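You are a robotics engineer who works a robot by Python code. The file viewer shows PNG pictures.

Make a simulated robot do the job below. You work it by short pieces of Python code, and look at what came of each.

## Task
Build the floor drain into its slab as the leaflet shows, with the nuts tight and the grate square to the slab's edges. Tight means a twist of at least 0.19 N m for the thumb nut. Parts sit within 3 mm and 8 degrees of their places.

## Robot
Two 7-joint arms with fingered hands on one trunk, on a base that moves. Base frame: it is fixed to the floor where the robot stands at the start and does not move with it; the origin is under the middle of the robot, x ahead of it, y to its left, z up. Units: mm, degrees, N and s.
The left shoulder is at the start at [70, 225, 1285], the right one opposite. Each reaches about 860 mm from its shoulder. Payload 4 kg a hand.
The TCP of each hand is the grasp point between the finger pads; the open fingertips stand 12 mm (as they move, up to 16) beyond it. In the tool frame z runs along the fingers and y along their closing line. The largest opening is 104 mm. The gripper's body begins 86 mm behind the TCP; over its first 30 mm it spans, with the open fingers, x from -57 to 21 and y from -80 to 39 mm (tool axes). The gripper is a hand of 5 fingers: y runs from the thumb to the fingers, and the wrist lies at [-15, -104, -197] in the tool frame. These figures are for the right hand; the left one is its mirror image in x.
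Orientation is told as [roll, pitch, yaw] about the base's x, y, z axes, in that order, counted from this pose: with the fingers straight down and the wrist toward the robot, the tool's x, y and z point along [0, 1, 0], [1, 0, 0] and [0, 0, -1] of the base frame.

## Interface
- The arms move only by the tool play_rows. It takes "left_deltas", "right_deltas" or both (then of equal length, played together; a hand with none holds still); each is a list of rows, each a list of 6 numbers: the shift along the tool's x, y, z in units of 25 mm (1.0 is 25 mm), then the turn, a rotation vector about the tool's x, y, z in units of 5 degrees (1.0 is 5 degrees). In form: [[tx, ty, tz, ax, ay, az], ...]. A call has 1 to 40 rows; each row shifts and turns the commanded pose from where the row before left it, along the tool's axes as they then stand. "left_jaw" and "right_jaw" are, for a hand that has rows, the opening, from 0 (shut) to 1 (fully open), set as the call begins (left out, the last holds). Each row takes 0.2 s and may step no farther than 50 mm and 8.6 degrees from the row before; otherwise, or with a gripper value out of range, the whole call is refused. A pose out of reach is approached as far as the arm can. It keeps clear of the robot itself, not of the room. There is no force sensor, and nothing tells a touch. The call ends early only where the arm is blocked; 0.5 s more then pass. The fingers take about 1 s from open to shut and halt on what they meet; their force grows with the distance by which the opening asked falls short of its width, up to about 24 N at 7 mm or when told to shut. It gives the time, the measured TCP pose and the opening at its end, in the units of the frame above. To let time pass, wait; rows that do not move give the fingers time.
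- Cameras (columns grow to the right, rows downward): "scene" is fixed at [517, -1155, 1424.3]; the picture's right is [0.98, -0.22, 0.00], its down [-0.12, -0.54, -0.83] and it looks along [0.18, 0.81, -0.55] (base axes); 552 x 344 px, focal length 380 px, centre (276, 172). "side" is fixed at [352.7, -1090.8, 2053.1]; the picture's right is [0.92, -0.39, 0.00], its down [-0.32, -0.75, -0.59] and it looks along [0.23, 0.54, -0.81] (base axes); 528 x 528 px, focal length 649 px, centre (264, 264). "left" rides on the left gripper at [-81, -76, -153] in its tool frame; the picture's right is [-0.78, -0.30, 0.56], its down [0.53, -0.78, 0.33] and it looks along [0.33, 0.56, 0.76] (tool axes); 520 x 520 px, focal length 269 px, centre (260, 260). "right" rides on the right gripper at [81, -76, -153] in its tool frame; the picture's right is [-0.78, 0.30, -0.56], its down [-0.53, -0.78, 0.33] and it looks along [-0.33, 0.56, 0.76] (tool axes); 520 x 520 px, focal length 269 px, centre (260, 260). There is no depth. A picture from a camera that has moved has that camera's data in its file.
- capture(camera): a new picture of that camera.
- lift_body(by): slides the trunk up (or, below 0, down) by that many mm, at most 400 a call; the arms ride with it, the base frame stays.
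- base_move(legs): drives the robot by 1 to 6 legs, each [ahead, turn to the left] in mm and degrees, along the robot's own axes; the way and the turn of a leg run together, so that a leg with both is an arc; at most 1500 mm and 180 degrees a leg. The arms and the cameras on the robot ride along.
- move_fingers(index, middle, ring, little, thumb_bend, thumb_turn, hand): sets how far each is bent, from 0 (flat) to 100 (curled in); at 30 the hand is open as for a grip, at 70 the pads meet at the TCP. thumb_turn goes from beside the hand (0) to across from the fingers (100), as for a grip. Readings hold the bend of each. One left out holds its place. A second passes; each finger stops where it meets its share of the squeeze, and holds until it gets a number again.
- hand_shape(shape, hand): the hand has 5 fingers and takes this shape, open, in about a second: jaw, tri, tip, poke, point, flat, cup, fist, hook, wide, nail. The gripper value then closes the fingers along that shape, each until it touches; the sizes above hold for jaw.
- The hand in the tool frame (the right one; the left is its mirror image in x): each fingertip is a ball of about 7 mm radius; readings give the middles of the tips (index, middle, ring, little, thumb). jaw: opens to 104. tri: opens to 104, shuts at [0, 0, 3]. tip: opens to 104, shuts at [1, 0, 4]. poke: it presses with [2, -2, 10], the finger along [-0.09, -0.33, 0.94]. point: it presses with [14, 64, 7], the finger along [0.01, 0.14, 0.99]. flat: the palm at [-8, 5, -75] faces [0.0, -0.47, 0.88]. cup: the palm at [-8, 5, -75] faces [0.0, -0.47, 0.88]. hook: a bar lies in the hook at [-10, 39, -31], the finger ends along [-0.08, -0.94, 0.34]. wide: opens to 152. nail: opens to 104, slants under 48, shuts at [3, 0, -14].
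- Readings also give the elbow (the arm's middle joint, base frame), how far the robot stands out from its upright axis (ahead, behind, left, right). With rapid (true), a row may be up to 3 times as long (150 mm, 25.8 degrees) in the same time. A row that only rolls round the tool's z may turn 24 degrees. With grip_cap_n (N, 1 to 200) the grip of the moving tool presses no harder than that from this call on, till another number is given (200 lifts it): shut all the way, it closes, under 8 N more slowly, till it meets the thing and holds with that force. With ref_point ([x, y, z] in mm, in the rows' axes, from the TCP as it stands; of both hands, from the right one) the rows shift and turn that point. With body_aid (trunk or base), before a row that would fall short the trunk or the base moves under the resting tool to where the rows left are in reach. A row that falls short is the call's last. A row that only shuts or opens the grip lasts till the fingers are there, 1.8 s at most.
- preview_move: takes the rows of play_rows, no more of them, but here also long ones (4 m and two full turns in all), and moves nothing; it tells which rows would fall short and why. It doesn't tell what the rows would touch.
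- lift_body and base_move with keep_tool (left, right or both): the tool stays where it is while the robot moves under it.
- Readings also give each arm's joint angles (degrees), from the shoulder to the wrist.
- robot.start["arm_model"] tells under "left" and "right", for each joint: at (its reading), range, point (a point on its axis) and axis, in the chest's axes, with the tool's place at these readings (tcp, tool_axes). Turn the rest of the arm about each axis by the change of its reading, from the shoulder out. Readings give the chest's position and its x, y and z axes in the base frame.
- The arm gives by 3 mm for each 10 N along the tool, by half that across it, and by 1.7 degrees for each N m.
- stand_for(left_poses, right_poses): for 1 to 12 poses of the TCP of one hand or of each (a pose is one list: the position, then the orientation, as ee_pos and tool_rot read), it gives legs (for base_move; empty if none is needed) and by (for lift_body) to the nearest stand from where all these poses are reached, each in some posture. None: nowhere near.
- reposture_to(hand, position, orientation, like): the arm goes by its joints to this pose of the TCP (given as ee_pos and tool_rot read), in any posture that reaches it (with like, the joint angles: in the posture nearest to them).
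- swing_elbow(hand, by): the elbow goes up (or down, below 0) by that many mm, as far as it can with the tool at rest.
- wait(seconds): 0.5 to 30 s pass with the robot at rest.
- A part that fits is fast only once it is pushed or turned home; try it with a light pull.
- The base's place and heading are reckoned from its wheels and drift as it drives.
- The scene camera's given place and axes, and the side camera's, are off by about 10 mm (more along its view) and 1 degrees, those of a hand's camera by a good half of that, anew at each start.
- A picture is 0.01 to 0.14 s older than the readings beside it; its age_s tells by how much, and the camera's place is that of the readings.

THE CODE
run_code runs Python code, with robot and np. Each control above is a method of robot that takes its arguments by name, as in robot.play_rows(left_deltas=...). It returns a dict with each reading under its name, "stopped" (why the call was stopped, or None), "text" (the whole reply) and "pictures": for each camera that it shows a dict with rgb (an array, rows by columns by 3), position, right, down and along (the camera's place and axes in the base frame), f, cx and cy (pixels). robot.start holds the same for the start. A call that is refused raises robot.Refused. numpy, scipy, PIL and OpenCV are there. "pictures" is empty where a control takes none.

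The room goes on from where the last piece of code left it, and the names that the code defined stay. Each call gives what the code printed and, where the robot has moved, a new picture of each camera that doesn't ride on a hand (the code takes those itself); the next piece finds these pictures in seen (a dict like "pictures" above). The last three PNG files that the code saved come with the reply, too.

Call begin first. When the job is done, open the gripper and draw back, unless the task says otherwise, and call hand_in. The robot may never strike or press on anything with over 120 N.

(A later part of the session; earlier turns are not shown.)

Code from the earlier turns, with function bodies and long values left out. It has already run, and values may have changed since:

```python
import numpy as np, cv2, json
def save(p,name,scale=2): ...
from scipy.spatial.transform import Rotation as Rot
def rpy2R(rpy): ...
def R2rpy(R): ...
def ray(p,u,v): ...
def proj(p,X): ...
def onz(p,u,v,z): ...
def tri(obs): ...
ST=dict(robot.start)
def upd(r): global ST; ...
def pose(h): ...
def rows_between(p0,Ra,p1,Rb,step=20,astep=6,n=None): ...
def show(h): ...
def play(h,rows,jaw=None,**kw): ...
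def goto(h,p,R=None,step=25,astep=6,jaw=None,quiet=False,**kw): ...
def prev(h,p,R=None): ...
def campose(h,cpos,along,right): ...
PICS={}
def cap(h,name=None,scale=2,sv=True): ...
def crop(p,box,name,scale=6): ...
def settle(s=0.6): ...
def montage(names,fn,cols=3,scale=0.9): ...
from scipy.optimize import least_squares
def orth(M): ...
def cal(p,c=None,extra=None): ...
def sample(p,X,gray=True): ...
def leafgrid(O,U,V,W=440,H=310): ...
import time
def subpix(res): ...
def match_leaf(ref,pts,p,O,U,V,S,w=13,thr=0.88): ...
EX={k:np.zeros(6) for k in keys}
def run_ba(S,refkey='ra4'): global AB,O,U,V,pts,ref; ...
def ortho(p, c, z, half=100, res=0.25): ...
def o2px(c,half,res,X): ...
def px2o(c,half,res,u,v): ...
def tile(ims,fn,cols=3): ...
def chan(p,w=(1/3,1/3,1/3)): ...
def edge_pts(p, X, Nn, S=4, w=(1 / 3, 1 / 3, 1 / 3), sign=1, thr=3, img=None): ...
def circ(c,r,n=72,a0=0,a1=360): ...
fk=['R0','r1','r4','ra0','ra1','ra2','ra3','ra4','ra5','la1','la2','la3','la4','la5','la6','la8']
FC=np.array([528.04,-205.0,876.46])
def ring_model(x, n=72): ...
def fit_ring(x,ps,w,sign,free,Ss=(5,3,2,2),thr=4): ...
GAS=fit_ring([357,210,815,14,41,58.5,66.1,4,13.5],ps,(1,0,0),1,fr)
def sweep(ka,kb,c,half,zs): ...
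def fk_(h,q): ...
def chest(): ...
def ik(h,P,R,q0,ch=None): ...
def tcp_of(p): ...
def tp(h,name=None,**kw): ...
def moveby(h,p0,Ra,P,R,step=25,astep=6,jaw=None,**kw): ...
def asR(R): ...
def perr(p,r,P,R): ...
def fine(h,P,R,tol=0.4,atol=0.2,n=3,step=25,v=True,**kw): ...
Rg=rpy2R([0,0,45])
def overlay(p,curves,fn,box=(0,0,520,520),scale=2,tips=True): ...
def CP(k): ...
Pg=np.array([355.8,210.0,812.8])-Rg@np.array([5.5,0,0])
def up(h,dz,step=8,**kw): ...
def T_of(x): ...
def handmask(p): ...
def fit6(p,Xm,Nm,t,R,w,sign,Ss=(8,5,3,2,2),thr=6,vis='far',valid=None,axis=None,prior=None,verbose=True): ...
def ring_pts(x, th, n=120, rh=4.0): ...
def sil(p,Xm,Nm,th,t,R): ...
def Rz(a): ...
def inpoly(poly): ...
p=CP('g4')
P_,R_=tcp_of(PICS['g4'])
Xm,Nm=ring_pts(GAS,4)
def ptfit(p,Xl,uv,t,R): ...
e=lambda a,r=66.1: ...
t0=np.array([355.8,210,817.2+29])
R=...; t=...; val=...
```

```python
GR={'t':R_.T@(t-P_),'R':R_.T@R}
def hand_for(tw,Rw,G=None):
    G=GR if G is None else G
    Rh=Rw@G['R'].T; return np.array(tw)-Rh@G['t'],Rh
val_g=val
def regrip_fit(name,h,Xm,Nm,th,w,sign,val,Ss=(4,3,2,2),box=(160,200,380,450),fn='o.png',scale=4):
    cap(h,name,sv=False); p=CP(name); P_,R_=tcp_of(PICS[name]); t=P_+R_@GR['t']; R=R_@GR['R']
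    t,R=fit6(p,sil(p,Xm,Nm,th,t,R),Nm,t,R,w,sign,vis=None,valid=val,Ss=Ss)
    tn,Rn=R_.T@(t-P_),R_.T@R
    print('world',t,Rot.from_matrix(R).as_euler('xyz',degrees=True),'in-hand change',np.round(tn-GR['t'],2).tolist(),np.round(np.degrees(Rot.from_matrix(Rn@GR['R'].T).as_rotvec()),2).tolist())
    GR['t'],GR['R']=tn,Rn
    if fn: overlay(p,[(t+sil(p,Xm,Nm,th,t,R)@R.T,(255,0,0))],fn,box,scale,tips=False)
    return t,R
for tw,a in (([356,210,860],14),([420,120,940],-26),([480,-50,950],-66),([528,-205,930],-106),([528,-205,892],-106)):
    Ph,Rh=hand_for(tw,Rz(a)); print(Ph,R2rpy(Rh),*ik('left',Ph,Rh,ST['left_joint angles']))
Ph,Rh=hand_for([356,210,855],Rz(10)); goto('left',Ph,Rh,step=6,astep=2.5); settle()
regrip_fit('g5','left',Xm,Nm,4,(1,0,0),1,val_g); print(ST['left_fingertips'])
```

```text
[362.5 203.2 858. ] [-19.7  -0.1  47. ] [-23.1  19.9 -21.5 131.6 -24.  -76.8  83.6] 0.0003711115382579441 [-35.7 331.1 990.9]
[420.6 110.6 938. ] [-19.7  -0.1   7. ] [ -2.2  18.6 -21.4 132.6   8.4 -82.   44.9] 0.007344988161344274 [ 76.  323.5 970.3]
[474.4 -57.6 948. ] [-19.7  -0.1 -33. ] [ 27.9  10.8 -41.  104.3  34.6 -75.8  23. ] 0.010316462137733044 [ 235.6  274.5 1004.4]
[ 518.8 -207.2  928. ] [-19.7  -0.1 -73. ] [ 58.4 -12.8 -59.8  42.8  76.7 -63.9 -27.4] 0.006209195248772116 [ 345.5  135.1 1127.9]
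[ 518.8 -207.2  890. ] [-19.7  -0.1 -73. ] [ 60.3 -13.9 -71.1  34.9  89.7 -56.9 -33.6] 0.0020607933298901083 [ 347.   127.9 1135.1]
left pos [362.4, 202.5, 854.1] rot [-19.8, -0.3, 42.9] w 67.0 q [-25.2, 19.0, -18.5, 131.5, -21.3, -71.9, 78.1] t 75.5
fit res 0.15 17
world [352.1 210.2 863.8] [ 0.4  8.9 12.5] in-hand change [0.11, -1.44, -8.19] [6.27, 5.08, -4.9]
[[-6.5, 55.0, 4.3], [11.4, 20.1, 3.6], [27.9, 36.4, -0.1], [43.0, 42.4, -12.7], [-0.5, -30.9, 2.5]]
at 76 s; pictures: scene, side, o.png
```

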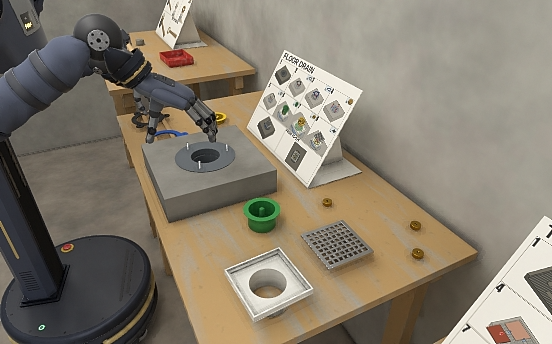

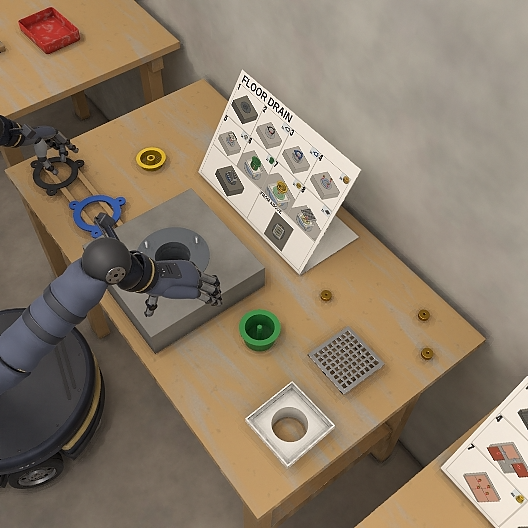

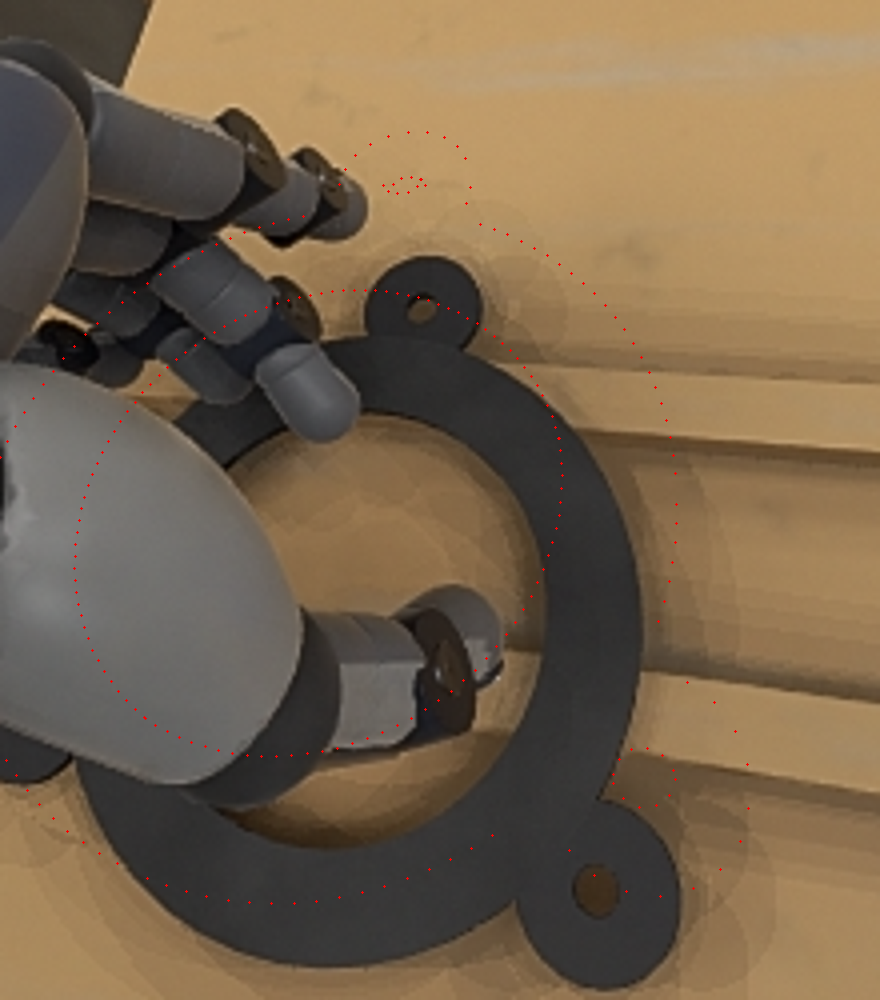

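```python
play('left',[[0]*6]*2,jaw=0.8)
goto('left',[380,190,920],[0,0,10]); settle(); cap('left','g6',sv=False)
goto('left',[400,190,930],[0,0,-25]); settle(); cap('left','g7',sv=False)
goto('left',[480,0,1010],[0,0,0],jaw=0.77); settle()
best=[]
for ang in range(0,360,20):
    a=np.radians(ang)
    for al in([0.3,1,-0.3],[0.5,1,0],[0,1,-0.5]):
        Pp,Rr=campose('right',[480,-260,1040],al,[np.cos(a),0,np.sin(a)])
        q,e,el=ik('right',Pp,Rr,ST['right_joint angles'])
        if e<1: best.append((ang,al,Pp,R2rpy(Rr),q))
for b in best: print(*b)
tile([ortho(CP(k),(350,210),817,110,0.4) for k in['g6','g7']],'m.png',2)
```

```text
left pos [380.1, 191.4, 920.0] rot [-0.2, 0.3, 9.9] w 117.9 q [-4.6, 29.6, -26.1, 137.8, -1.8, -92.5, 46.7] t 81.7
left pos [399.3, 190.0, 928.2] rot [0.2, 0.1, -24.9] w 117.9 q [1.2, 45.5, -23.2, 133.5, 30.5, -72.5, 21.3] t 84.0
left pos [479.6, -1.3, 1010.6] rot [-0.2, 0.0, -0.2] w 114.6 q [37.3, 7.3, -50.8, 114.9, 5.3, -109.1, 52.8] t 87.0
0 [0.3, 1, -0.3] [532.  -99.2 955.2] [ 43.3 -38.   56.3] [ 34.3  23.4 -26.3  57.9 118.8 -81.5 -62.1]
0 [0.5, 1, 0] [ 563.8  -94.2 1005. ] [ 58.  -51.1  35.3] [ 30.3  17.6 -13.9  58.  124.9 -78.3 -64. ]
0 [0, 1, -0.5] [ 480.8 -109.5  925.6] [ 44.4 -26.6  70.7] [ 39.6  26.4 -40.7  55.6 119.3 -89.7 -60.2]
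20 [0.3, 1, -0.3] [ 543.2 -101.6  958.3] [ 19.4 -40.2  76.9] [ 37.9  24.8 -29.5  59.8 115.6 -82.2 -75.8]
20 [0.5, 1, 0] [ 575.5 -100.  1007.9] [ 21.2 -56.3  65.4] [ 36.1  26.2 -29.   60.5 133.  -73.3 -83.4]
20 [0, 1, -0.5] [ 491.5 -108.6  927.4] [ 26.4 -29.7  87.3] [ 44.3  27.4 -46.6  56.9 118.9 -89.5 -74.5]
40 [0.3, 1, -0.3] [ 552.6 -102.6  964.5] [ -2.8 -36.1  95.9] [ 40.   27.1 -32.8  65.  112.5 -80.4 -87.6]
40 [0.5, 1, 0] [ 585.  -104.8 1015. ] [-13.  -50.3  93.2] [ 34.5  23.6 -19.   67.  116.5 -76.2 -91.9]
40 [0, 1, -0.5] [ 501.6 -106.1  932.3] [  7.3 -27.9 105.1] [ 47.7  29.3 -51.4  61.9 117.3 -87.4 -87.8]
60 [0.3, 1, -0.3] [ 559.8 -102.2  973.1] [-20.9 -27.1 110.6] [ 41.2  30.2 -36.   72.4 109.  -76.8 -98.1]
60 [0.5, 1, 0] [ 591.2 -107.9 1024.6] [-34.7 -38.3 108.5] [  34.1   26.5  -20.4   75.3  111.1  -72.4 -102.2]
60 [0, 1, -0.5] [ 509.8 -102.   940.5] [-10.9 -20.6 121.8] [  49.9   32.2  -54.7   70.1  113.9  -83.5 -100.3]
80 [0.3, 1, -0.3] [ 564.  -100.3  983.7] [-35.2 -14.8 121.1] [  41.1   33.3  -37.9   81.2  103.6  -72.5 -107.8]
80 [0.5, 1, 0] [ 594.1 -109.3 1035.3] [-48.9 -24.4 115.9] [  33.    30.1  -22.6   84.   106.2  -66.8 -111.4]
80 [0, 1, -0.5] [514.5 -96.5 951.5] [-26.5  -8.4 135.5] [  50.5   35.8  -56.3   80.6  108.4  -78.4 -112.6]
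100 [0.3, 1, -0.3] [564.7 -97.  995.3] [-47.3   0.3 128.2] [  41.    37.8  -41.8   90.9   98.4  -65.3 -117.8]
100 [0.5, 1, 0] [ 593.9 -109.2 1046.2] [-59.8  -9.8 119.2] [  33.2   36.7  -29.2   92.7  103.9  -56.7 -120.7]
100 [0, 1, -0.5] [514.2 -90.5 963.6] [-39.1   7.1 145.8] [  49.2   39.9  -56.7   91.8  101.3  -72.3 -124.9]
120 [0.3, 1, -0.3] [ 561.1  -92.5 1006.7] [-58.4  17.2 132.3] [  39.6   42.   -44.7  100.6   90.3  -57.3 -127.9]
120 [0.5, 1, 0] [ 590.6 -107.6 1056.7] [-70.1   5.4 119.6] [  32.6   41.6  -34.   101.    97.4  -47.  -128.7]
120 [0, 1, -0.5] [509.  -85.  974.5] [-49.4  23.8 152.8] [  46.4   44.2  -56.6  102.    93.7  -65.3 -137.7]
140 [0.3, 1, -0.3] [ 553.3  -87.4 1015.9] [-70.1  35.2 133.1] [  41.6   48.5  -54.2  108.9   82.2  -43.8 -137.5]
140 [0.5, 1, 0] [ 584.  -104.3 1066. ] [-81.6  21.4 116.9] [  37.5   50.1  -48.   108.5   90.4  -30.3 -134.9]
160 [0.3, 1, -0.3] [ 542.4  -82.5 1021.3] [-85.5  52.7 128.2] [  61.2   56.1  -85.9  114.4   66.4  -19.8 -134.4]
160 [0.5, 1, 0] [ 574.3  -99.4 1072.7] [-97.2  37.5 109.1] [  56.9   57.6  -79.4  114.1   44.5   -8.5 -101.7]
160 [0, 1, -0.5] [490.1 -78.8 986.9] [-67.9  55.9 158.5] [  9.7   6.3  -1.9 114.7  53.1 -99.3 172. ]
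180 [0.3, 1, -0.3] [ 530.6  -78.7 1022.1] [-113.1   67.2  109.8] [  4.8  18.8 -11.3 116.3  57.7 -61.6 167.3]
180 [0.5, 1, 0] [ 562.4  -93.5 1075. ] [-122.    51.1   91.5] [ 46.2  56.1 -73.6 116.2 -11.3 -11.5 -74.2]
180 [0, 1, -0.5] [479.2 -78.2 988.2] [-82.5  70.7 153.4] [  5.7  23.3 -11.8 116.6  64.3 -76.9 160.3]
200 [0.3, 1, -0.3] [ 519.5  -76.3 1019.1] [-166.9   72.1   64.3] [  1.4  24.8 -15.5 114.6  64.2 -46.4 145. ]
200 [0.5, 1, 0] [ 550.7  -87.6 1072.1] [-158.8   56.3   61.5] [ -0.6   7.7  -4.8 114.1  65.  -45.1 140.9]
200 [0, 1, -0.5] [468.5 -79.  986.5] [-137.    82.5  108.1] [  3.7  34.5 -18.9 115.6  73.4 -58.6 141.1]
220 [0.3, 1, -0.3] [ 510.   -75.3 1012.9] [149.9  63.5  29.1] [ -0.2  27.3 -17.4 110.2  77.6 -37.  114.5]
220 [0.5, 1, 0] [ 541.2  -82.9 1065. ] [167.   50.3  33.7] [  0.2  21.1 -16.8 108.5  88.2 -23.7 106.8]
220 [0, 1, -0.5] [458.4 -81.5 981.5] [136.4  74.4  31. ] [  1.4  37.  -20.1 111.5  84.2 -50.3 112.6]
240 [0.3, 1, -0.3] [ 502.9  -75.8 1004.2] [129.3  49.7  16.9] [ -0.3  26.2 -16.7 103.7  95.6 -36.6  78.2]
240 [0.5, 1, 0] [ 535.   -79.8 1055.4] [145.3  38.3  18.4] [  0.3  17.8 -14.7 101.  112.8 -28.2  61.4]
240 [0, 1, -0.5] [450.2 -85.6 973.3] [116.5  57.9  21.7] [ -0.   32.9 -16.3 104.4  95.  -53.4  79.3]
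260 [0.3, 1, -0.3] [498.6 -77.6 993.7] [116.4  34.1  13.4] [  1.2  21.7 -12.6  95.4 106.4 -45.7  46.7]
260 [0.5, 1, 0] [ 532.1  -78.3 1044.7] [131.1  24.4  10.9] [  3.   16.5 -13.9  92.7 127.2 -36.5  29.5]
260 [0, 1, -0.5] [445.5 -91.1 962.3] [105.3  39.9  22.9] [  3.   29.8 -15.2  94.6 104.9 -60.4  47.5]
280 [0.3, 1, -0.3] [497.9 -80.9 982.1] [105.7  17.6  14.2] [  6.1  20.7 -12.3  85.8 114.7 -54.7  19.6]
280 [0.5, 1, 0] [ 532.3  -78.4 1033.8] [120.2   9.8   7.7] [  6.3  11.   -7.4  84.  124.8 -50.5  11. ]
280 [0, 1, -0.5] [445.8 -97.2 950.2] [95.4 21.9 27.8] [  9.2  27.2 -15.9  83.5 110.6 -70.1  19.7]
300 [0.3, 1, -0.3] [501.5 -85.4 970.7] [94.6  0.6 18.3] [ 12.7  19.3 -11.9  75.7 117.  -65.5  -3.6]
300 [0.5, 1, 0] [ 535.6  -80.1 1023.3] [109.9  -5.4   7.3] [ 11.7  10.5  -5.8  75.3 125.9 -60.6  -8.1]
300 [0, 1, -0.5] [ 451.  -102.6  939.4] [85.   5.3 35.2] [ 17.3  25.9 -19.5  72.7 113.8 -78.7  -4.4]
320 [0.3, 1, -0.3] [509.4 -90.5 961.5] [ 81.4 -15.7  26.1] [ 21.   21.4 -17.5  66.5 121.1 -72.5 -26.2]
320 [0.5, 1, 0] [ 542.2  -83.4 1014. ] [ 98.4 -21.4  10. ] [ 18.1  11.6  -6.2  67.  126.  -69.2 -26.9]
320 [0, 1, -0.5] [ 459.6 -106.5  931.5] [73.4 -8.6 44.6] [ 26.4  26.9 -28.2  63.9 118.4 -83.5 -26.1]
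340 [0.3, 1, -0.3] [520.2 -95.4 956.1] [ 64.6 -29.3  38.6] [ 29.9  24.9 -27.8  60.1 126.3 -75.9 -47.3]
340 [0.5, 1, 0] [ 551.9  -88.2 1007.3] [ 82.8 -37.5  17.8] [ 24.8  14.8 -10.3  60.6 126.9 -74.9 -46.2]
340 [0, 1, -0.5] [ 469.9 -108.8  926.9] [ 60.  -19.4  56.4] [ 34.9  27.9 -38.6  58.1 122.6 -86.  -45.3]
at 88 s; pictures: scene, side, m.png
```

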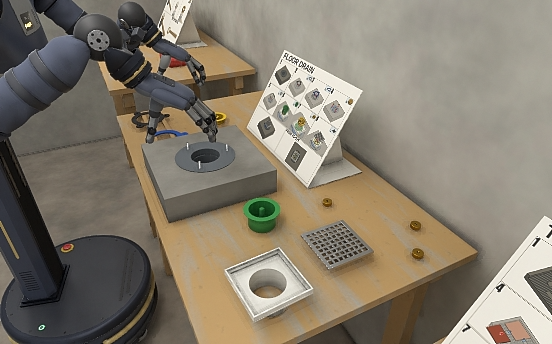

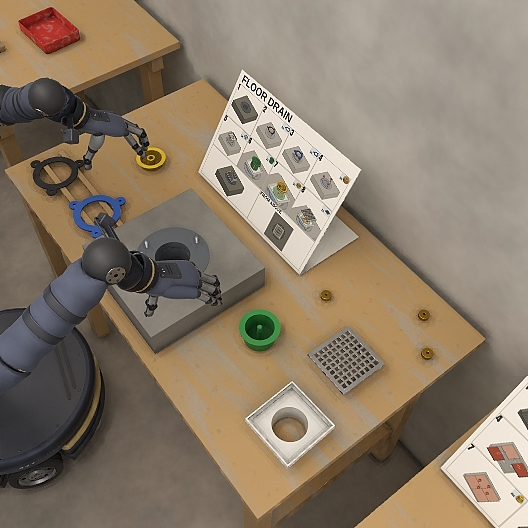

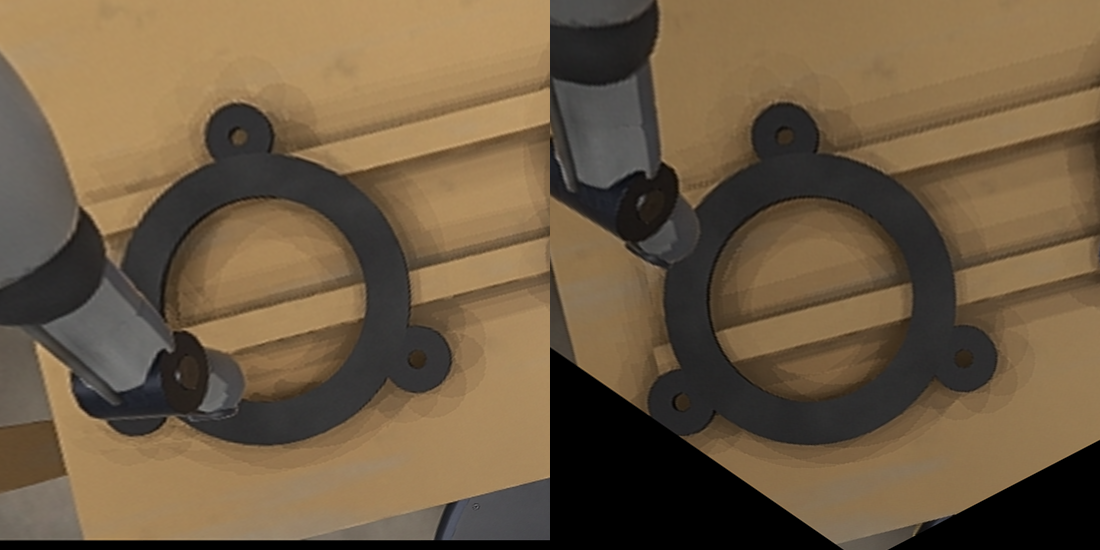

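```python
goto('right',[540,-300,1020],[0,-20,50])
goto('right',[555,-150,985],[0,-36,93]); settle()
def sideview(name,xpl=-6,half=90,res=0.4):
    cap('right',name,sv=False); p=CP(name); P_,R_=pose('left')
    n=int(2*half/res); a=(np.arange(n)+0.5)*res-half
    yy,zz=np.meshgrid(a,a[:int(n*0.7)]-10); X=P_+np.stack([np.full_like(yy,xpl),yy,zz],-1)@R_.T
    im=np.ascontiguousarray(sample(p,X,gray=False)); im=np.clip(im.astype(float)*1.4,0,255).astype(np.uint8)
    for t in ST['left_fingertips']:
        cv2.circle(im,(int((t[1]+half)/res),int((t[2]+10+half)/res)),2,(0,255,0),-1)
    cv2.line(im,(0,int((10+half)/res)),(n,int((10+half)/res)),(255,0,0),1)
    print(name,ST['left_grip_width'],ST['left_fingertips'],ST['left_bend'])
    return im
ims=[sideview('s0')]
for sh,js in (('tri',(0.8,0.6,0.21)),('tip',(0.21,)),('nail',(0.21,))):
    upd(robot.hand_shape(shape=sh,hand='left'))
    for j in js:
        play('left',[[0]*6]*3,jaw=j); settle(); ims.append(sideview('s_%s%d'%(sh,j*100)))
tile(ims,'m.png',3); save(PICS['s0'],'s0.png')
```

```text
right pos [541.4, -299.5, 1020.3] rot [-0.2, -19.7, 50.0] w 103.7 q [15.9, 44.1, 0.4, 99.3, 83.9, -69.4, -42.6] t 89.9
right pos [553.3, -149.2, 984.4] rot [0.2, -36.2, 92.9] w 103.7 q [37.2, 23.9, -15.2, 64.9, 101.8, -92.9, -82.1] t 92.2
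s0 114.9 [[-6.3, 58.8, 2.3], [11.5, 66.2, 0.2], [27.6, 65.9, -3.7], [43.4, 63.3, -23.1], [-0.1, -66.1, -2.5]] [29.0, 27.0, 26.0, 22.0, 7.0, 97.0]
s_tri80 80.1 [[-7.5, 49.0, 4.3], [9.0, 49.5, 4.0], [25.1, -6.9, -56.0], [37.2, -8.8, -62.1], [0.0, -49.8, 2.6]] [38.0, 38.0, 95.0, 96.0, 40.0, 98.0]
s_tri60 60.7 [[-8.3, 38.4, 3.9], [8.7, 38.1, 3.1], [24.5, -6.6, -54.5], [36.7, -8.3, -62.3], [-0.2, -39.5, 2.7]] [46.0, 46.0, 95.0, 96.0, 47.0, 100.0]
s_tri21 20.1 [[-9.0, 18.3, 3.9], [7.4, 18.1, 4.0], [24.5, -6.6, -54.5], [36.6, -7.9, -61.4], [0.7, -19.1, 3.0]] [61.0, 61.0, 95.0, 96.0, 62.0, 100.0]
s_tip21 20.6 [[-0.4, 18.0, 4.3], [9.0, -3.4, -46.8], [24.5, -6.6, -54.5], [36.6, -7.9, -61.4], [-1.2, -19.0, 4.2]] [61.0, 93.0, 95.0, 96.0, 63.0, 100.0]
s_nail21 22.5 [[-2.1, 18.6, -14.2], [9.0, -3.4, -46.8], [24.5, -6.6, -54.5], [36.6, -7.9, -61.4], [-2.5, -19.8, -14.8]] [72.0, 93.0, 95.0, 96.0, 50.0, 100.0]
at 107 s; pictures: scene, side, m.png, s0.png
```

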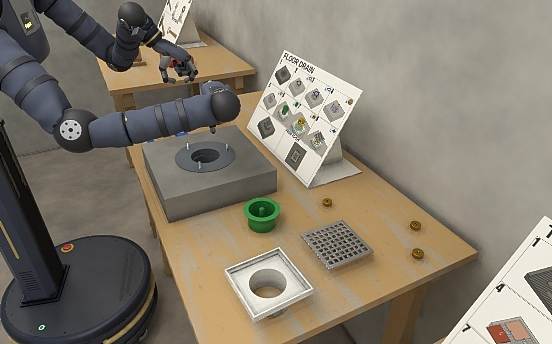

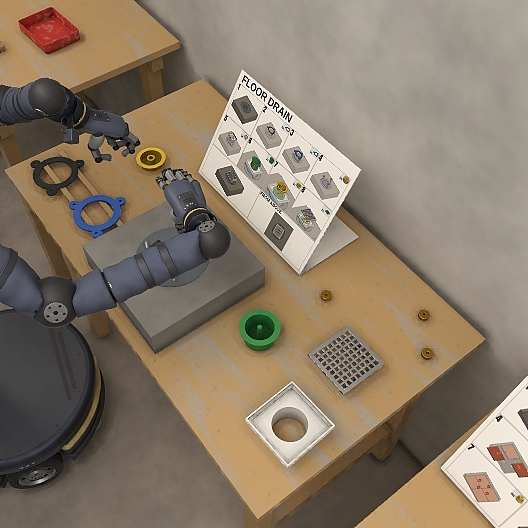

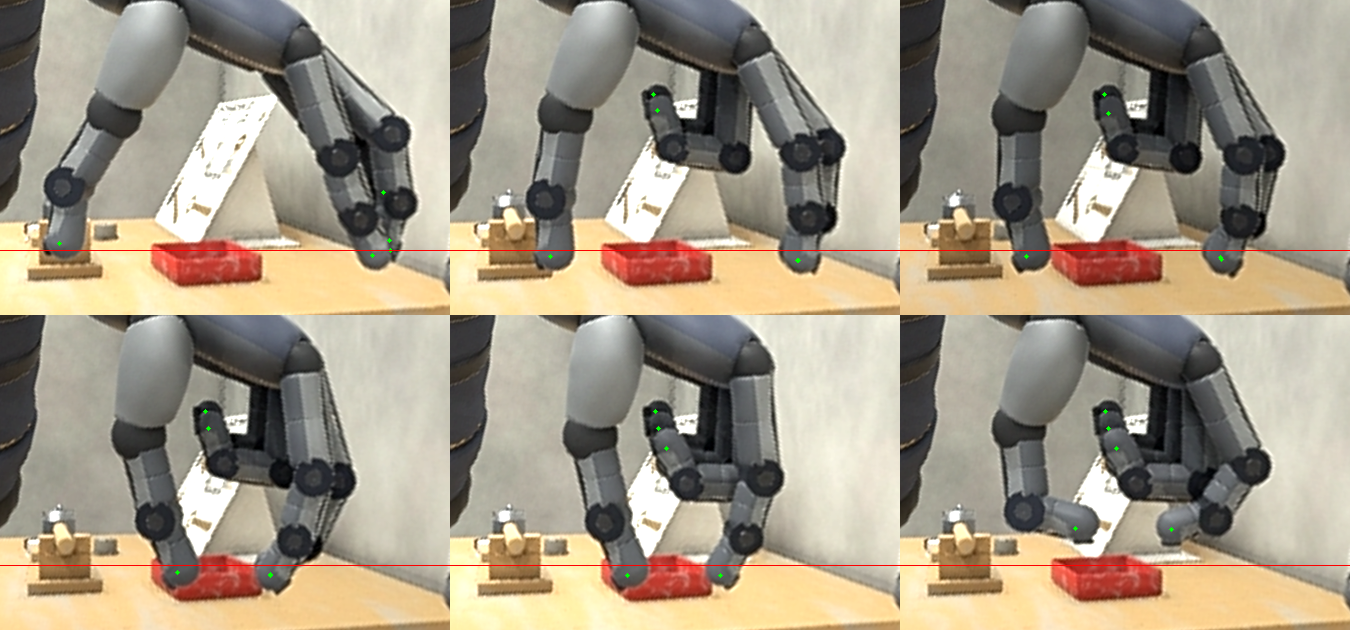

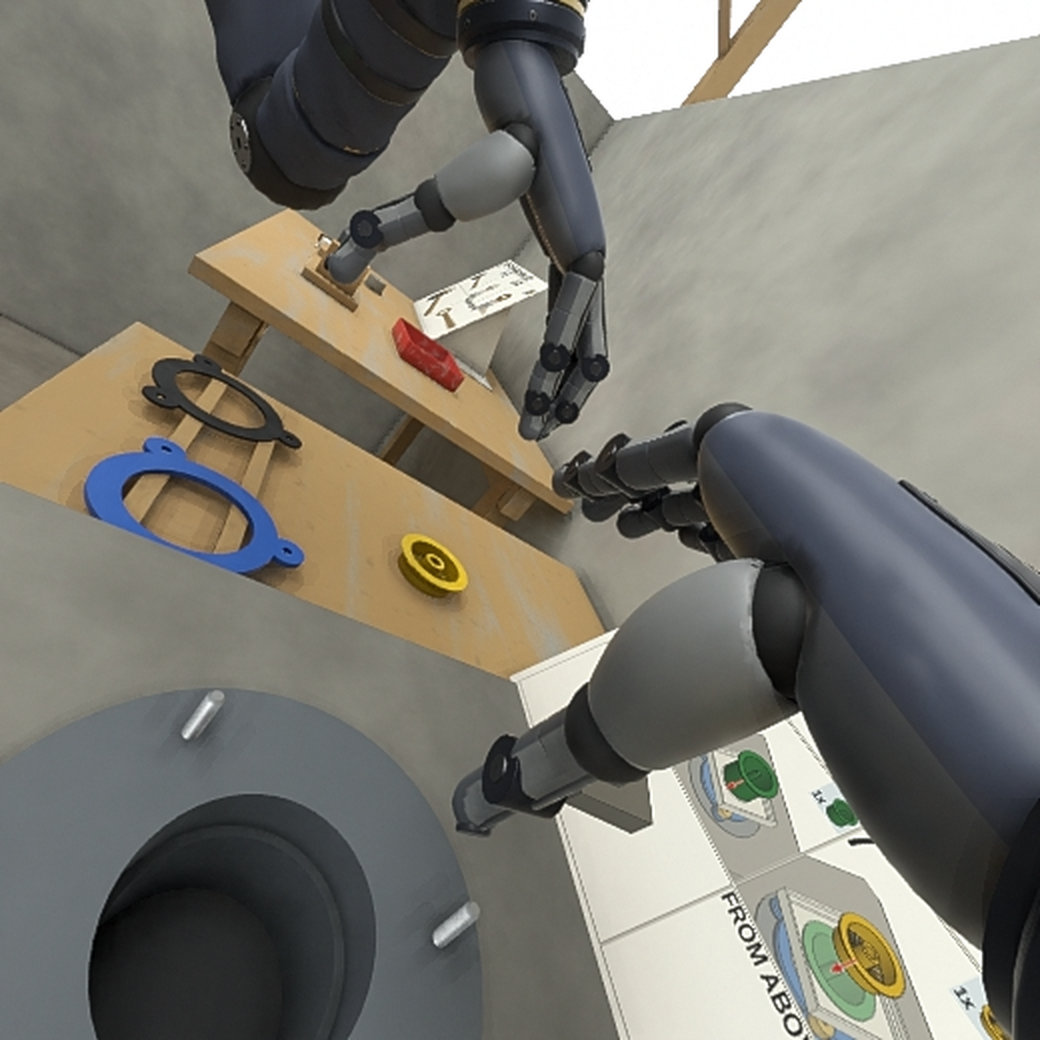

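```python
goto('right',[540,-300,1020],[0,-20,50],quiet=True); goto('right',[480,-470,1070],[0,0,0])
upd(robot.hand_shape(shape='tri',hand='left'))
GAS2=fit_ring([340.3,213.7,817.2,10.5]+list(GAS[4:]),[CP('g6'),CP('g7')],(1,0,0),1,[0,1,2,3])
def dirv(a): return np.array([np.cos(np.radians(a)),np.sin(np.radians(a)),0])
yaw=GAS2[3]
Pg=np.array([GAS2[0],GAS2[1],815.2+3.0])-49.5*dirv(yaw); Rg=rpy2R([0,0,yaw])
print(Pg,ik('left',Pg,Rg,ST['left_joint angles']),ik('left',Pg+[0,0,60],Rg,ST['left_joint angles']))
for y in(14,-106): print(ik('left',FC-49.5*dirv(y)+[0,0,10],rpy2R([0,0,y]),ST['left_joint angles']))
prev('left',Pg+[0,0,40],Rg)
```

```text
right pos [481.6, -470.7, 1071.1] rot [0.0, -0.3, 0.1] w 103.7 q [2.6, 62.1, 17.1, 109.5, 61.3, -79.5, 9.5] t 111.2
[340.14, 215.3, 817.23, 8.55, 41.4, 58.23, 66.1, 4.0, 12.95] res 0.44 150
[291.2 207.9 818.2] (array([ -2.4,  55.5, -61. , 132.4, -15.9, -75. ,  85.9]), np.float64(0.0005930650636573965), array([  71. ,  487.3, 1084.8])) (array([ -1.7,  58.1, -56.6, 143. , -10.3, -82.9,  81.8]), np.float64(0.0008768556690274092), array([  75. ,  496.6, 1097.5]))
(array([ 56.4, -23. , -90. ,  57.6,  20. , -89.1,  98.1]), np.float64(1.8924414253097168), array([ 316.1,   77.9, 1122.8]))
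(array([ 63.6, -11.5, -74.5,  34.1,  94.3, -64.6, -72.5]), np.float64(0.0011946288665551366), array([ 358.2,  140.6, 1149.3]))
every row is in reach
left fingertips at the last pose, as now bent (base frame): [[349.0, 208.0, 856.0], [348.0, 226.0, 855.0], [280.0, 232.0, 914.0], [277.0, 242.0, 921.0], [233.0, 199.0, 857.0]]
at 112 s; pictures: scene, side
```

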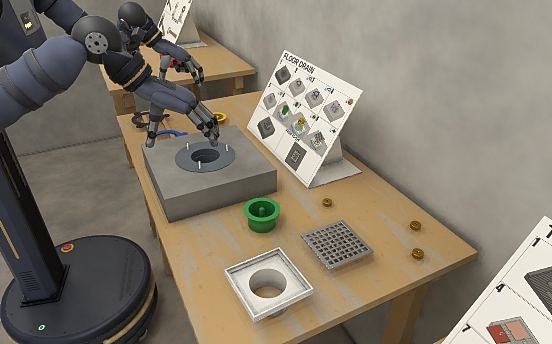

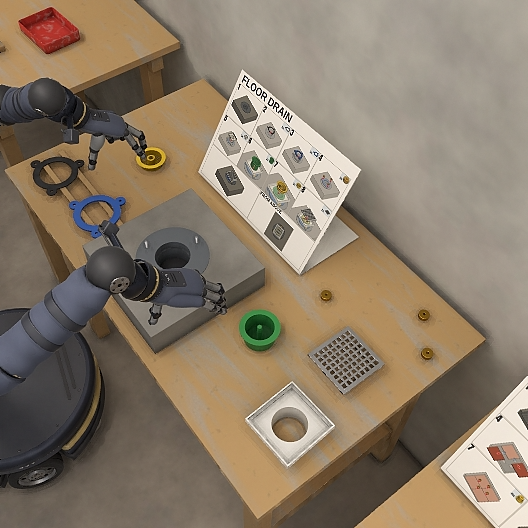

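```python
play('left',[[0]*6]*2,jaw=0.28)
goto('left',[400,130,950],[0,0,5],quiet=True)
goto('left',Pg+[10,0,50],Rg); 
fine('left',Pg+[0,0,22],Rg,n=2,tol=0.8,atol=0.4)
cap('left','g8',sv=False)
g=fit_ring(GAS2,[CP('g8')],(1,0,0),1,[0,1,3],Ss=(4,3,2,2))
overlay(CP('g8'),[(ring_model(g)[0],(255,0,0))],'o.png',(160,150,420,450),3.5); show('left')
```

```text
left pos [299.7, 209.2, 869.2] rot [0.0, 0.2, 8.4] w 30.6 q [-5.6, 55.6, -50.8, 141.0, -9.6, -81.0, 77.9] t 118.3
err [0.6, 0.3, -0.74] [-0.06, -0.21, -0.01]
err [-0.7, 0.48, -0.17] [0.09, 0.31, 0.05]
[340.7, 214.3, 817.23, 9.05, 41.4, 58.23, 66.1, 4.0, 12.95] res 0.13 68
left pos [293.4, 209.7, 839.9] rot [0.0, -0.3, 8.4] w 30.6 q [-8.4, 54.7, -52.2, 136.7, -14.5, -76.4, 80.1] t 121.0
at 121 s; pictures: scene, side, o.png
```

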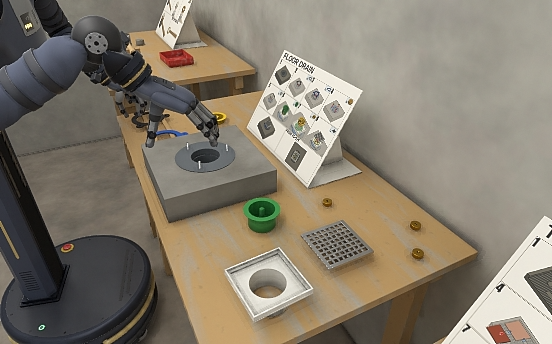

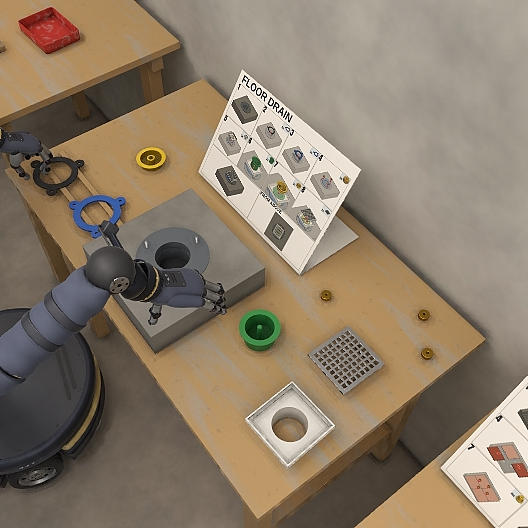

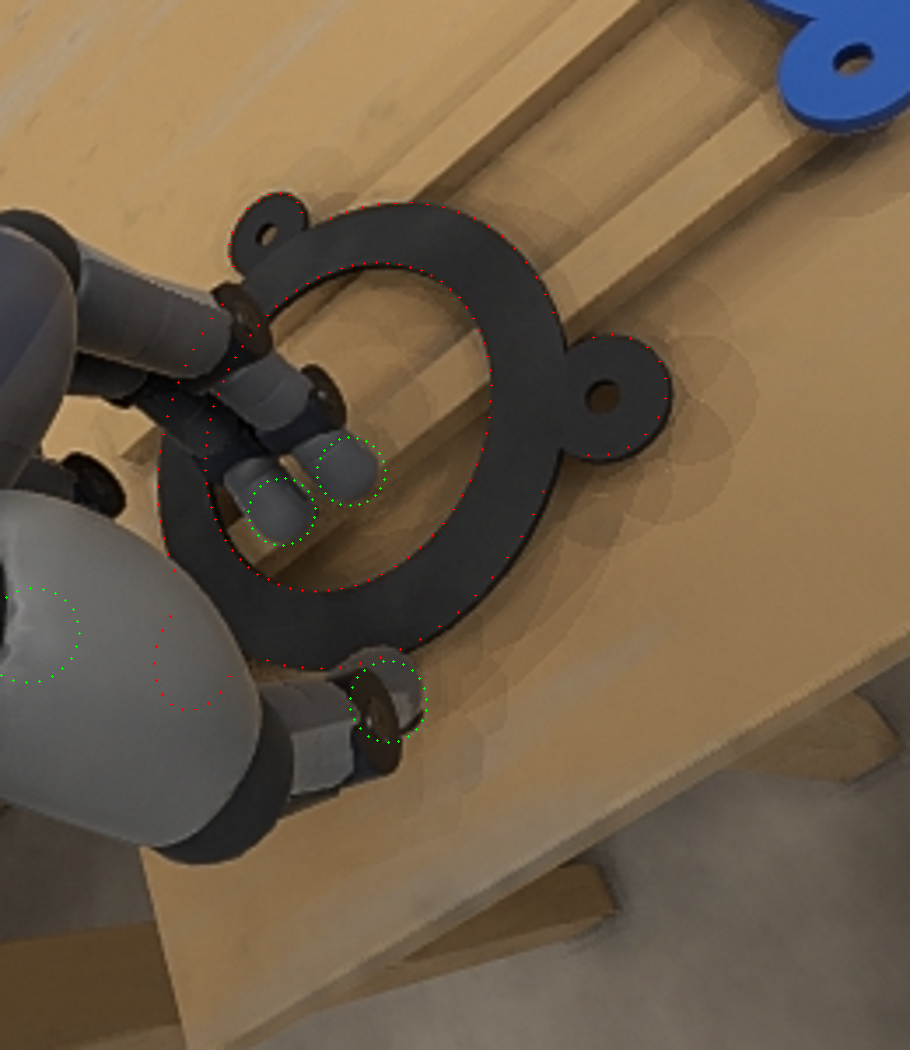

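```python
Pg=np.array([g[0],g[1],815.2+3.0])-49.8*dirv(yaw)
fine('left',Pg,Rg,n=2,step=8,tol=0.7,atol=0.5)
play('left',[[0]*6]*6,jaw=0.0,grip_cap_n=8); settle(0.5)
show('left'); print(ST['left_fingertips'])
P_,R_=tp('left'); GR['t']=R_.T@(g[:3]-P_); GR['R']=R_.T@Rz(g[3])
Xm,Nm=ring_pts(GAS,4,rh=3.7)
val_t=inpoly([[240,225],[225,205],[215,170],[400,150],[400,350],[285,345],[270,325],[262,310],[285,280],[275,250]])
regrip_fit('g9','left',Xm,Nm,4,(1,0,0),1,val_t,Ss=(6,4,3,2,2),box=(160,150,420,450),scale=3,fn='o1.png'); print(GR['t'])
up('left',12,4)
for i in range(4):
    regrip_fit('g10','left',Xm,Nm,4,(1,0,0),1,val_t,Ss=(6,4,3,2,2),box=(160,150,420,450),scale=3,fn='o2.png'); print(ST['time_s'],ST['left_grip_width'])
    settle(1.0)
```

```text
err [-1.58, 0.0, -0.34] [-0.09, 0.03, 0.18]
err [1.01, -0.19, -0.42] [0.36, 0.2, -0.36]
left pos [290.8, 207.4, 817.0] rot [-0.4, 0.1, 8.8] w 12.8 q [-9.4, 53.1, -52.7, 132.6, -16.2, -73.5, 81.3] t 126.1
[[-8.6, 12.0, 4.3], [9.2, 11.2, 3.6], [24.5, -4.9, -64.8], [37.3, -6.2, -69.6], [0.2, -16.4, 3.2]]
fit res 0.09 95
world [336.9 216.7 820.5] [-0.5  1.7 11.5] in-hand change [2.89, -3.38, -3.33] [1.69, -0.54, -2.48]
[ 1.5 47.7 -3.6]
fit res 0.11 106
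world [337.8 216.5 831. ] [-0.5  2.5 11.3] in-hand change [0.03, 0.46, 1.37] [0.8, -0.06, 0.19]
127.1 12.8
fit res 0.11 105
world [338.4 216.6 830.5] [-1.5  2.9 11.9] in-hand change [0.29, 0.25, 0.67] [0.38, -0.93, -0.59]
128.1 12.7
fit res 0.12 103
world [338.4 216.9 830. ] [-1.5  3.6 12.4] in-hand change [0.28, 0.1, 0.56] [0.71, -0.13, -0.56]
129.1 12.8
fit res 0.13 107
world [338.7 216.4 829.4] [-1.4  4.  11.5] in-hand change [-0.48, 0.23, 0.58] [0.36, 0.11, 0.88]
130.1 12.7
at 131 s; pictures: scene, side, o1.png, o2.png
```

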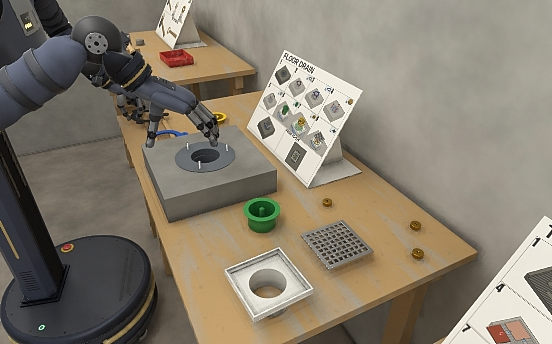

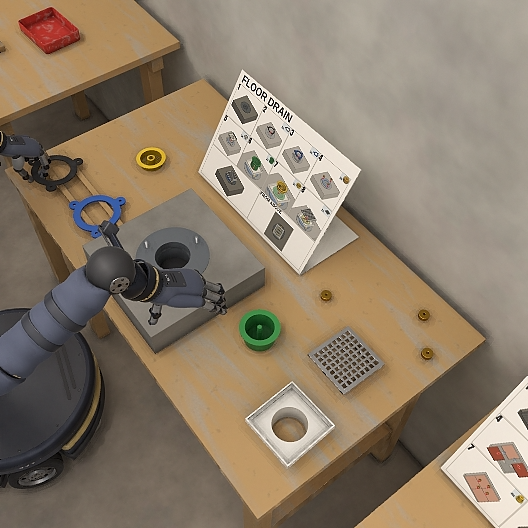

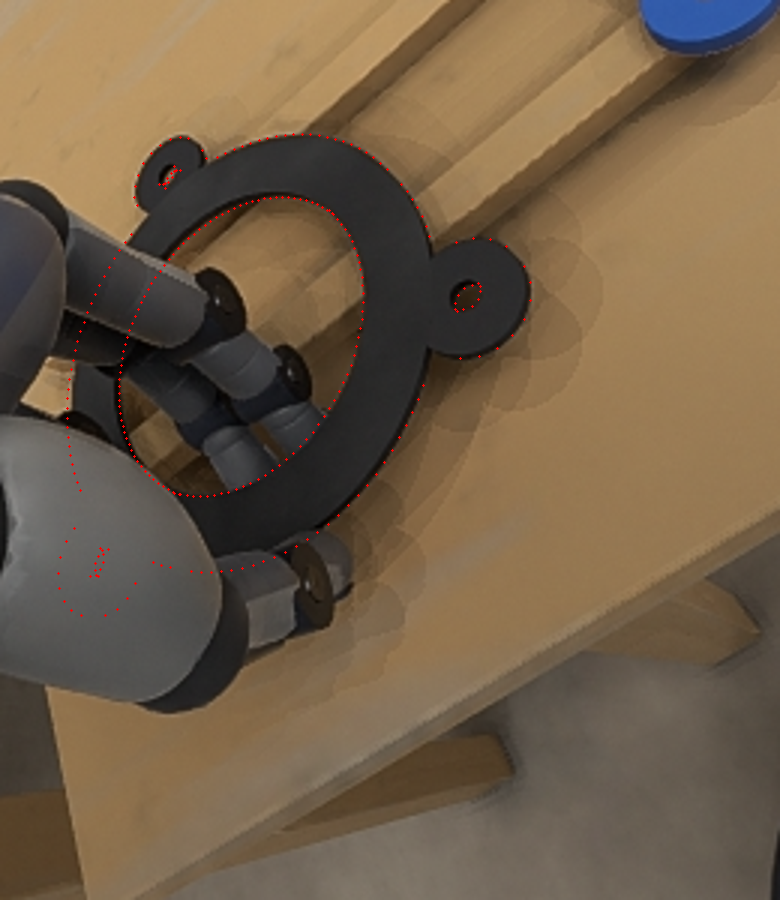

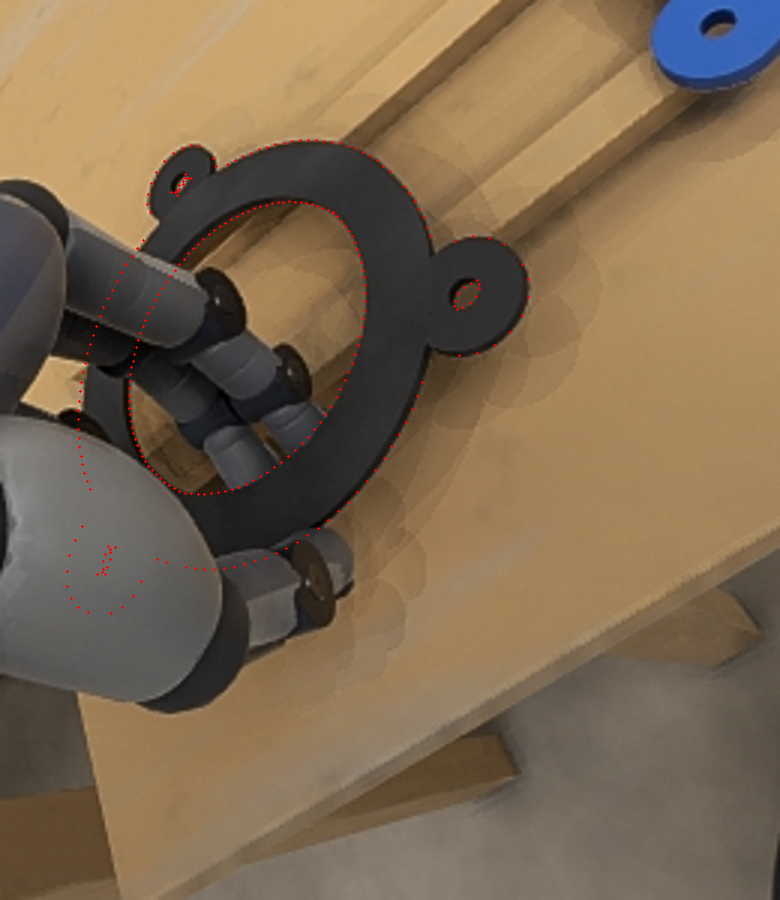

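```python
def square_pts(c,ang,hx,hy=None,n=24,m=0.92):
    hy=hx if hy is None else hy
    X=[];N=[]
    for j in range(4):
        nn=dirv(ang+90*j); tt=dirv(ang+90*j+90); a,b=(hx,hy) if j%2==0 else (hy,hx)
        for s in np.linspace(-m,m,n): X.append(np.array(c)+a*nn+s*b*tt); N.append(nn)
    return np.array(X),np.array(N)
SL=np.array([FC[0],FC[1],873.5,14.1,150,150.])
for S in(4,2,2):
    E=[]
    for k in fk+['r2','la7','L0']:
        p=CP(k); X,N=square_pts(SL[:3],*SL[3:]); i,uv,n=edge_pts(p,X,N,S=S,w=(1,0,-1),sign=1,thr=8)
        far=((X[i]-p['position'])*N[i]).sum(1)>0; E.append((p,i[far],uv[far],n[far]))
    def f(x):
        X,N=square_pts(x[:3],*x[3:]); return np.concatenate([((proj(p,X[i])-uv)*n).sum(1) for p,i,uv,n in E])
    s=least_squares(f,SL,loss='cauchy',f_scale=0.3); SL=s.x
print(np.round(SL,2).tolist(),np.median(np.abs(s.fun)),len(s.fun))
STUDANG=14.05
STUD=[FC+66.1*dirv(STUDANG+120*j)+[0,0,20] for j in range(3)]
def localize(p,valid=None,Ss=(4,2,2),hole=True,v=True,sig=(1.0,0.2)):
    ex=np.zeros(6); im1=chan(p,(1,0,-1)); im2=chan(p)
    for S in Ss:
        q=cal(p,extra=ex); E=[]
        feats=[(*circ(FC,83.94,120),im1,2,-20),(*square_pts(SL[:3],*SL[3:]),im1,8,0)]
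        if hole: feats.append((*circ(FC,40.34,40),im2,3,-1e9))
        for X,N,im,thr,fm in feats:
            i,uv,n=edge_pts(q,X,N,S=S,img=im,sign=1,thr=thr); k=((X[i]-q['position'])*N[i]).sum(1)>fm
            if valid is not None: k&=valid(uv)
            E.append((X[i][k],uv[k],n[k]))
        X=np.vstack([e[0] for e in E]);uv=np.vstack([e[1] for e in E]);n=np.vstack([e[2] for e in E])
        f=lambda e: np.concatenate([((proj(cal(p,extra=e),X)-uv)*n).sum(1),0.3*e/np.array([sig[0]]*3+[sig[1]]*3)])
        s=least_squares(f,ex,loss='cauchy',f_scale=0.3 if S<3 else 0.8); ex=s.x
    if v: print(' loc',np.round(ex,2).tolist(),round(np.median(np.abs(s.fun[:-6])),2),[len(e[0]) for e in E])
    return ex
t=time.time()
for k in('la4','la3','ra0'): localize(PICS[k]); print(np.round(EX[k],2).tolist())
print(time.time()-t)
def path_rows(p0,Ra,wps,step=30,astep=8):
    rows=[]
    for Pw,Rw in wps:
        rows+=rows_between(p0,Ra,Pw,Rw,step,astep); p0,Ra=np.array(Pw,float),Rw
    return rows
P_,R_=pose('left')
wps=[hand_for([375,190,870],Rz(2)),hand_for([440,110,935],Rz(-25)),hand_for([500,-50,945],Rz(-70)),hand_for(FC+[0,0,45],Rz(STUDANG-120))]
rows=path_rows(P_,R_,wps); print(len(rows)); print(robot.preview_move(left_deltas=rows)['text'])
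```

```text
[528.22, -205.0, 874.03, 14.08, 150.27, 150.36] 0.10503185720512524 690
 loc [-0.28, -0.07, -0.2, -0.02, 0.02, -0.0] 0.06 [89, 68, 40]
[-0.06, 0.04, -0.06, -0.02, -0.01, 0.02]
 loc [0.23, -0.74, 1.02, 0.02, -0.12, -0.02] 0.07 [101, 52, 40]
[-0.33, -0.36, 0.82, 0.04, -0.04, -0.07]
 loc [0.11, 0.74, -0.22, -0.02, -0.08, 0.01] 0.07 [100, 56, 40]
[-0.08, 0.49, -0.31, -0.05, -0.05, 0.01]
0.10232782363891602
18
every row is in reach
left fingertips at the last pose, as now bent (base frame): [[528.0, -167.0, 913.0], [545.0, -173.0, 914.0], [566.0, -158.0, 982.0], [578.0, -160.0, 987.0], [546.0, -144.0, 913.0]]
at 131 s; pictures: scene, side
```

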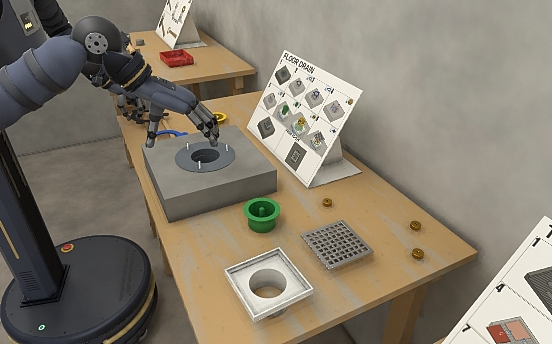

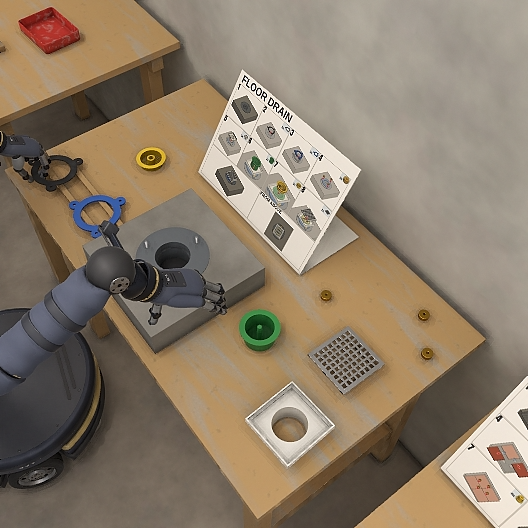

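```python
play('left',rows); settle(0.5); show('left')
def measure(name,h,Xm,Nm,th,w,sign,val,valloc=None,Ss=(6,4,3,2,2),hole=False,thr=6):
    cap(h,name,sv=False); EX[name]=np.zeros(6); p0=CP(name); P_,R_=tcp_of(PICS[name]); t=P_+R_@GR['t']; R=R_@GR['R']
    t,R=fit6(p0,sil(p0,Xm,Nm,th,t,R),Nm,t,R,w,sign,vis=None,valid=val,Ss=Ss,thr=thr)
    tn,Rn=R_.T@(t-P_),R_.T@R
    ch=(np.round(tn-GR['t'],1).tolist(),np.round(np.degrees(Rot.from_matrix(Rn@GR['R'].T).as_rotvec()),1).tolist())
    GR['t'],GR['R']=tn,Rn
    EX[name]=localize(PICS[name],valid=valloc,hole=hole); p=CP(name)
    M0=np.stack([p0['right'],p0['down'],p0['along']],1); M1=np.stack([p['right'],p['down'],p['along']],1); D=M1@M0.T
    t=p['position']+D@(t-p0['position']); R=D@R; Ph=p['position']+D@(P_-p0['position']); Rh=D@R_
    print('part-FC',np.round(t-FC,2).tolist(),np.round(Rot.from_matrix(R).as_euler('xyz',degrees=True),2).tolist(),'in-hand change',*ch,'t',ST['time_s'])
    return t,R,Ph,Rh
handL=inpoly([[0,315],[80,250],[160,205],[240,230],[275,280],[270,325],[285,340],[285,370],[235,380],[200,395],[130,375],[50,480],[50,520],[0,520]])
notL=lambda uv: ~handL(uv)
t,R,Ph,Rh=measure('g11','left',Xm,Nm,4,(1/3,1/3,1/3),1,val_t,notL)
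def ov_ring(name,t,R,th,box=(150,140,420,420),fn='o.png',scale=4):
    p=CP(name); cur=[(t+sil(p,Xm,Nm,th,t,R)@R.T,(255,0,0)),(circ(FC,83.94)[0],(0,255,255))]+[(circ(s_,2.2,8)[0],(255,255,0)) for s_ in STUD]
    overlay(p,cur,fn,box,scale,tips=False)
ov_ring('g11',t,R,4,box=(100,100,460,460),scale=3)
```

```text
left pos [541.6, -157.9, 916.0] rot [1.1, -3.8, -108.7] w 0.0 q [63.9, -8.3, -70.8, 40.2, 94.9, -67.1, -73.3] t 135.8
fit res 0.0 1
 loc [-0.38, 0.47, -0.76, -0.04, 0.07, -0.08] 0.07 [41, 21]
part-FC [-6.64, 81.0, 187.9] [-47.11, 58.65, 157.14] in-hand change [-28.5, -63.2, -149.9] [71.1, 6.2, 62.4] t 135.8
at 136 s; pictures: scene, side, o.png
```

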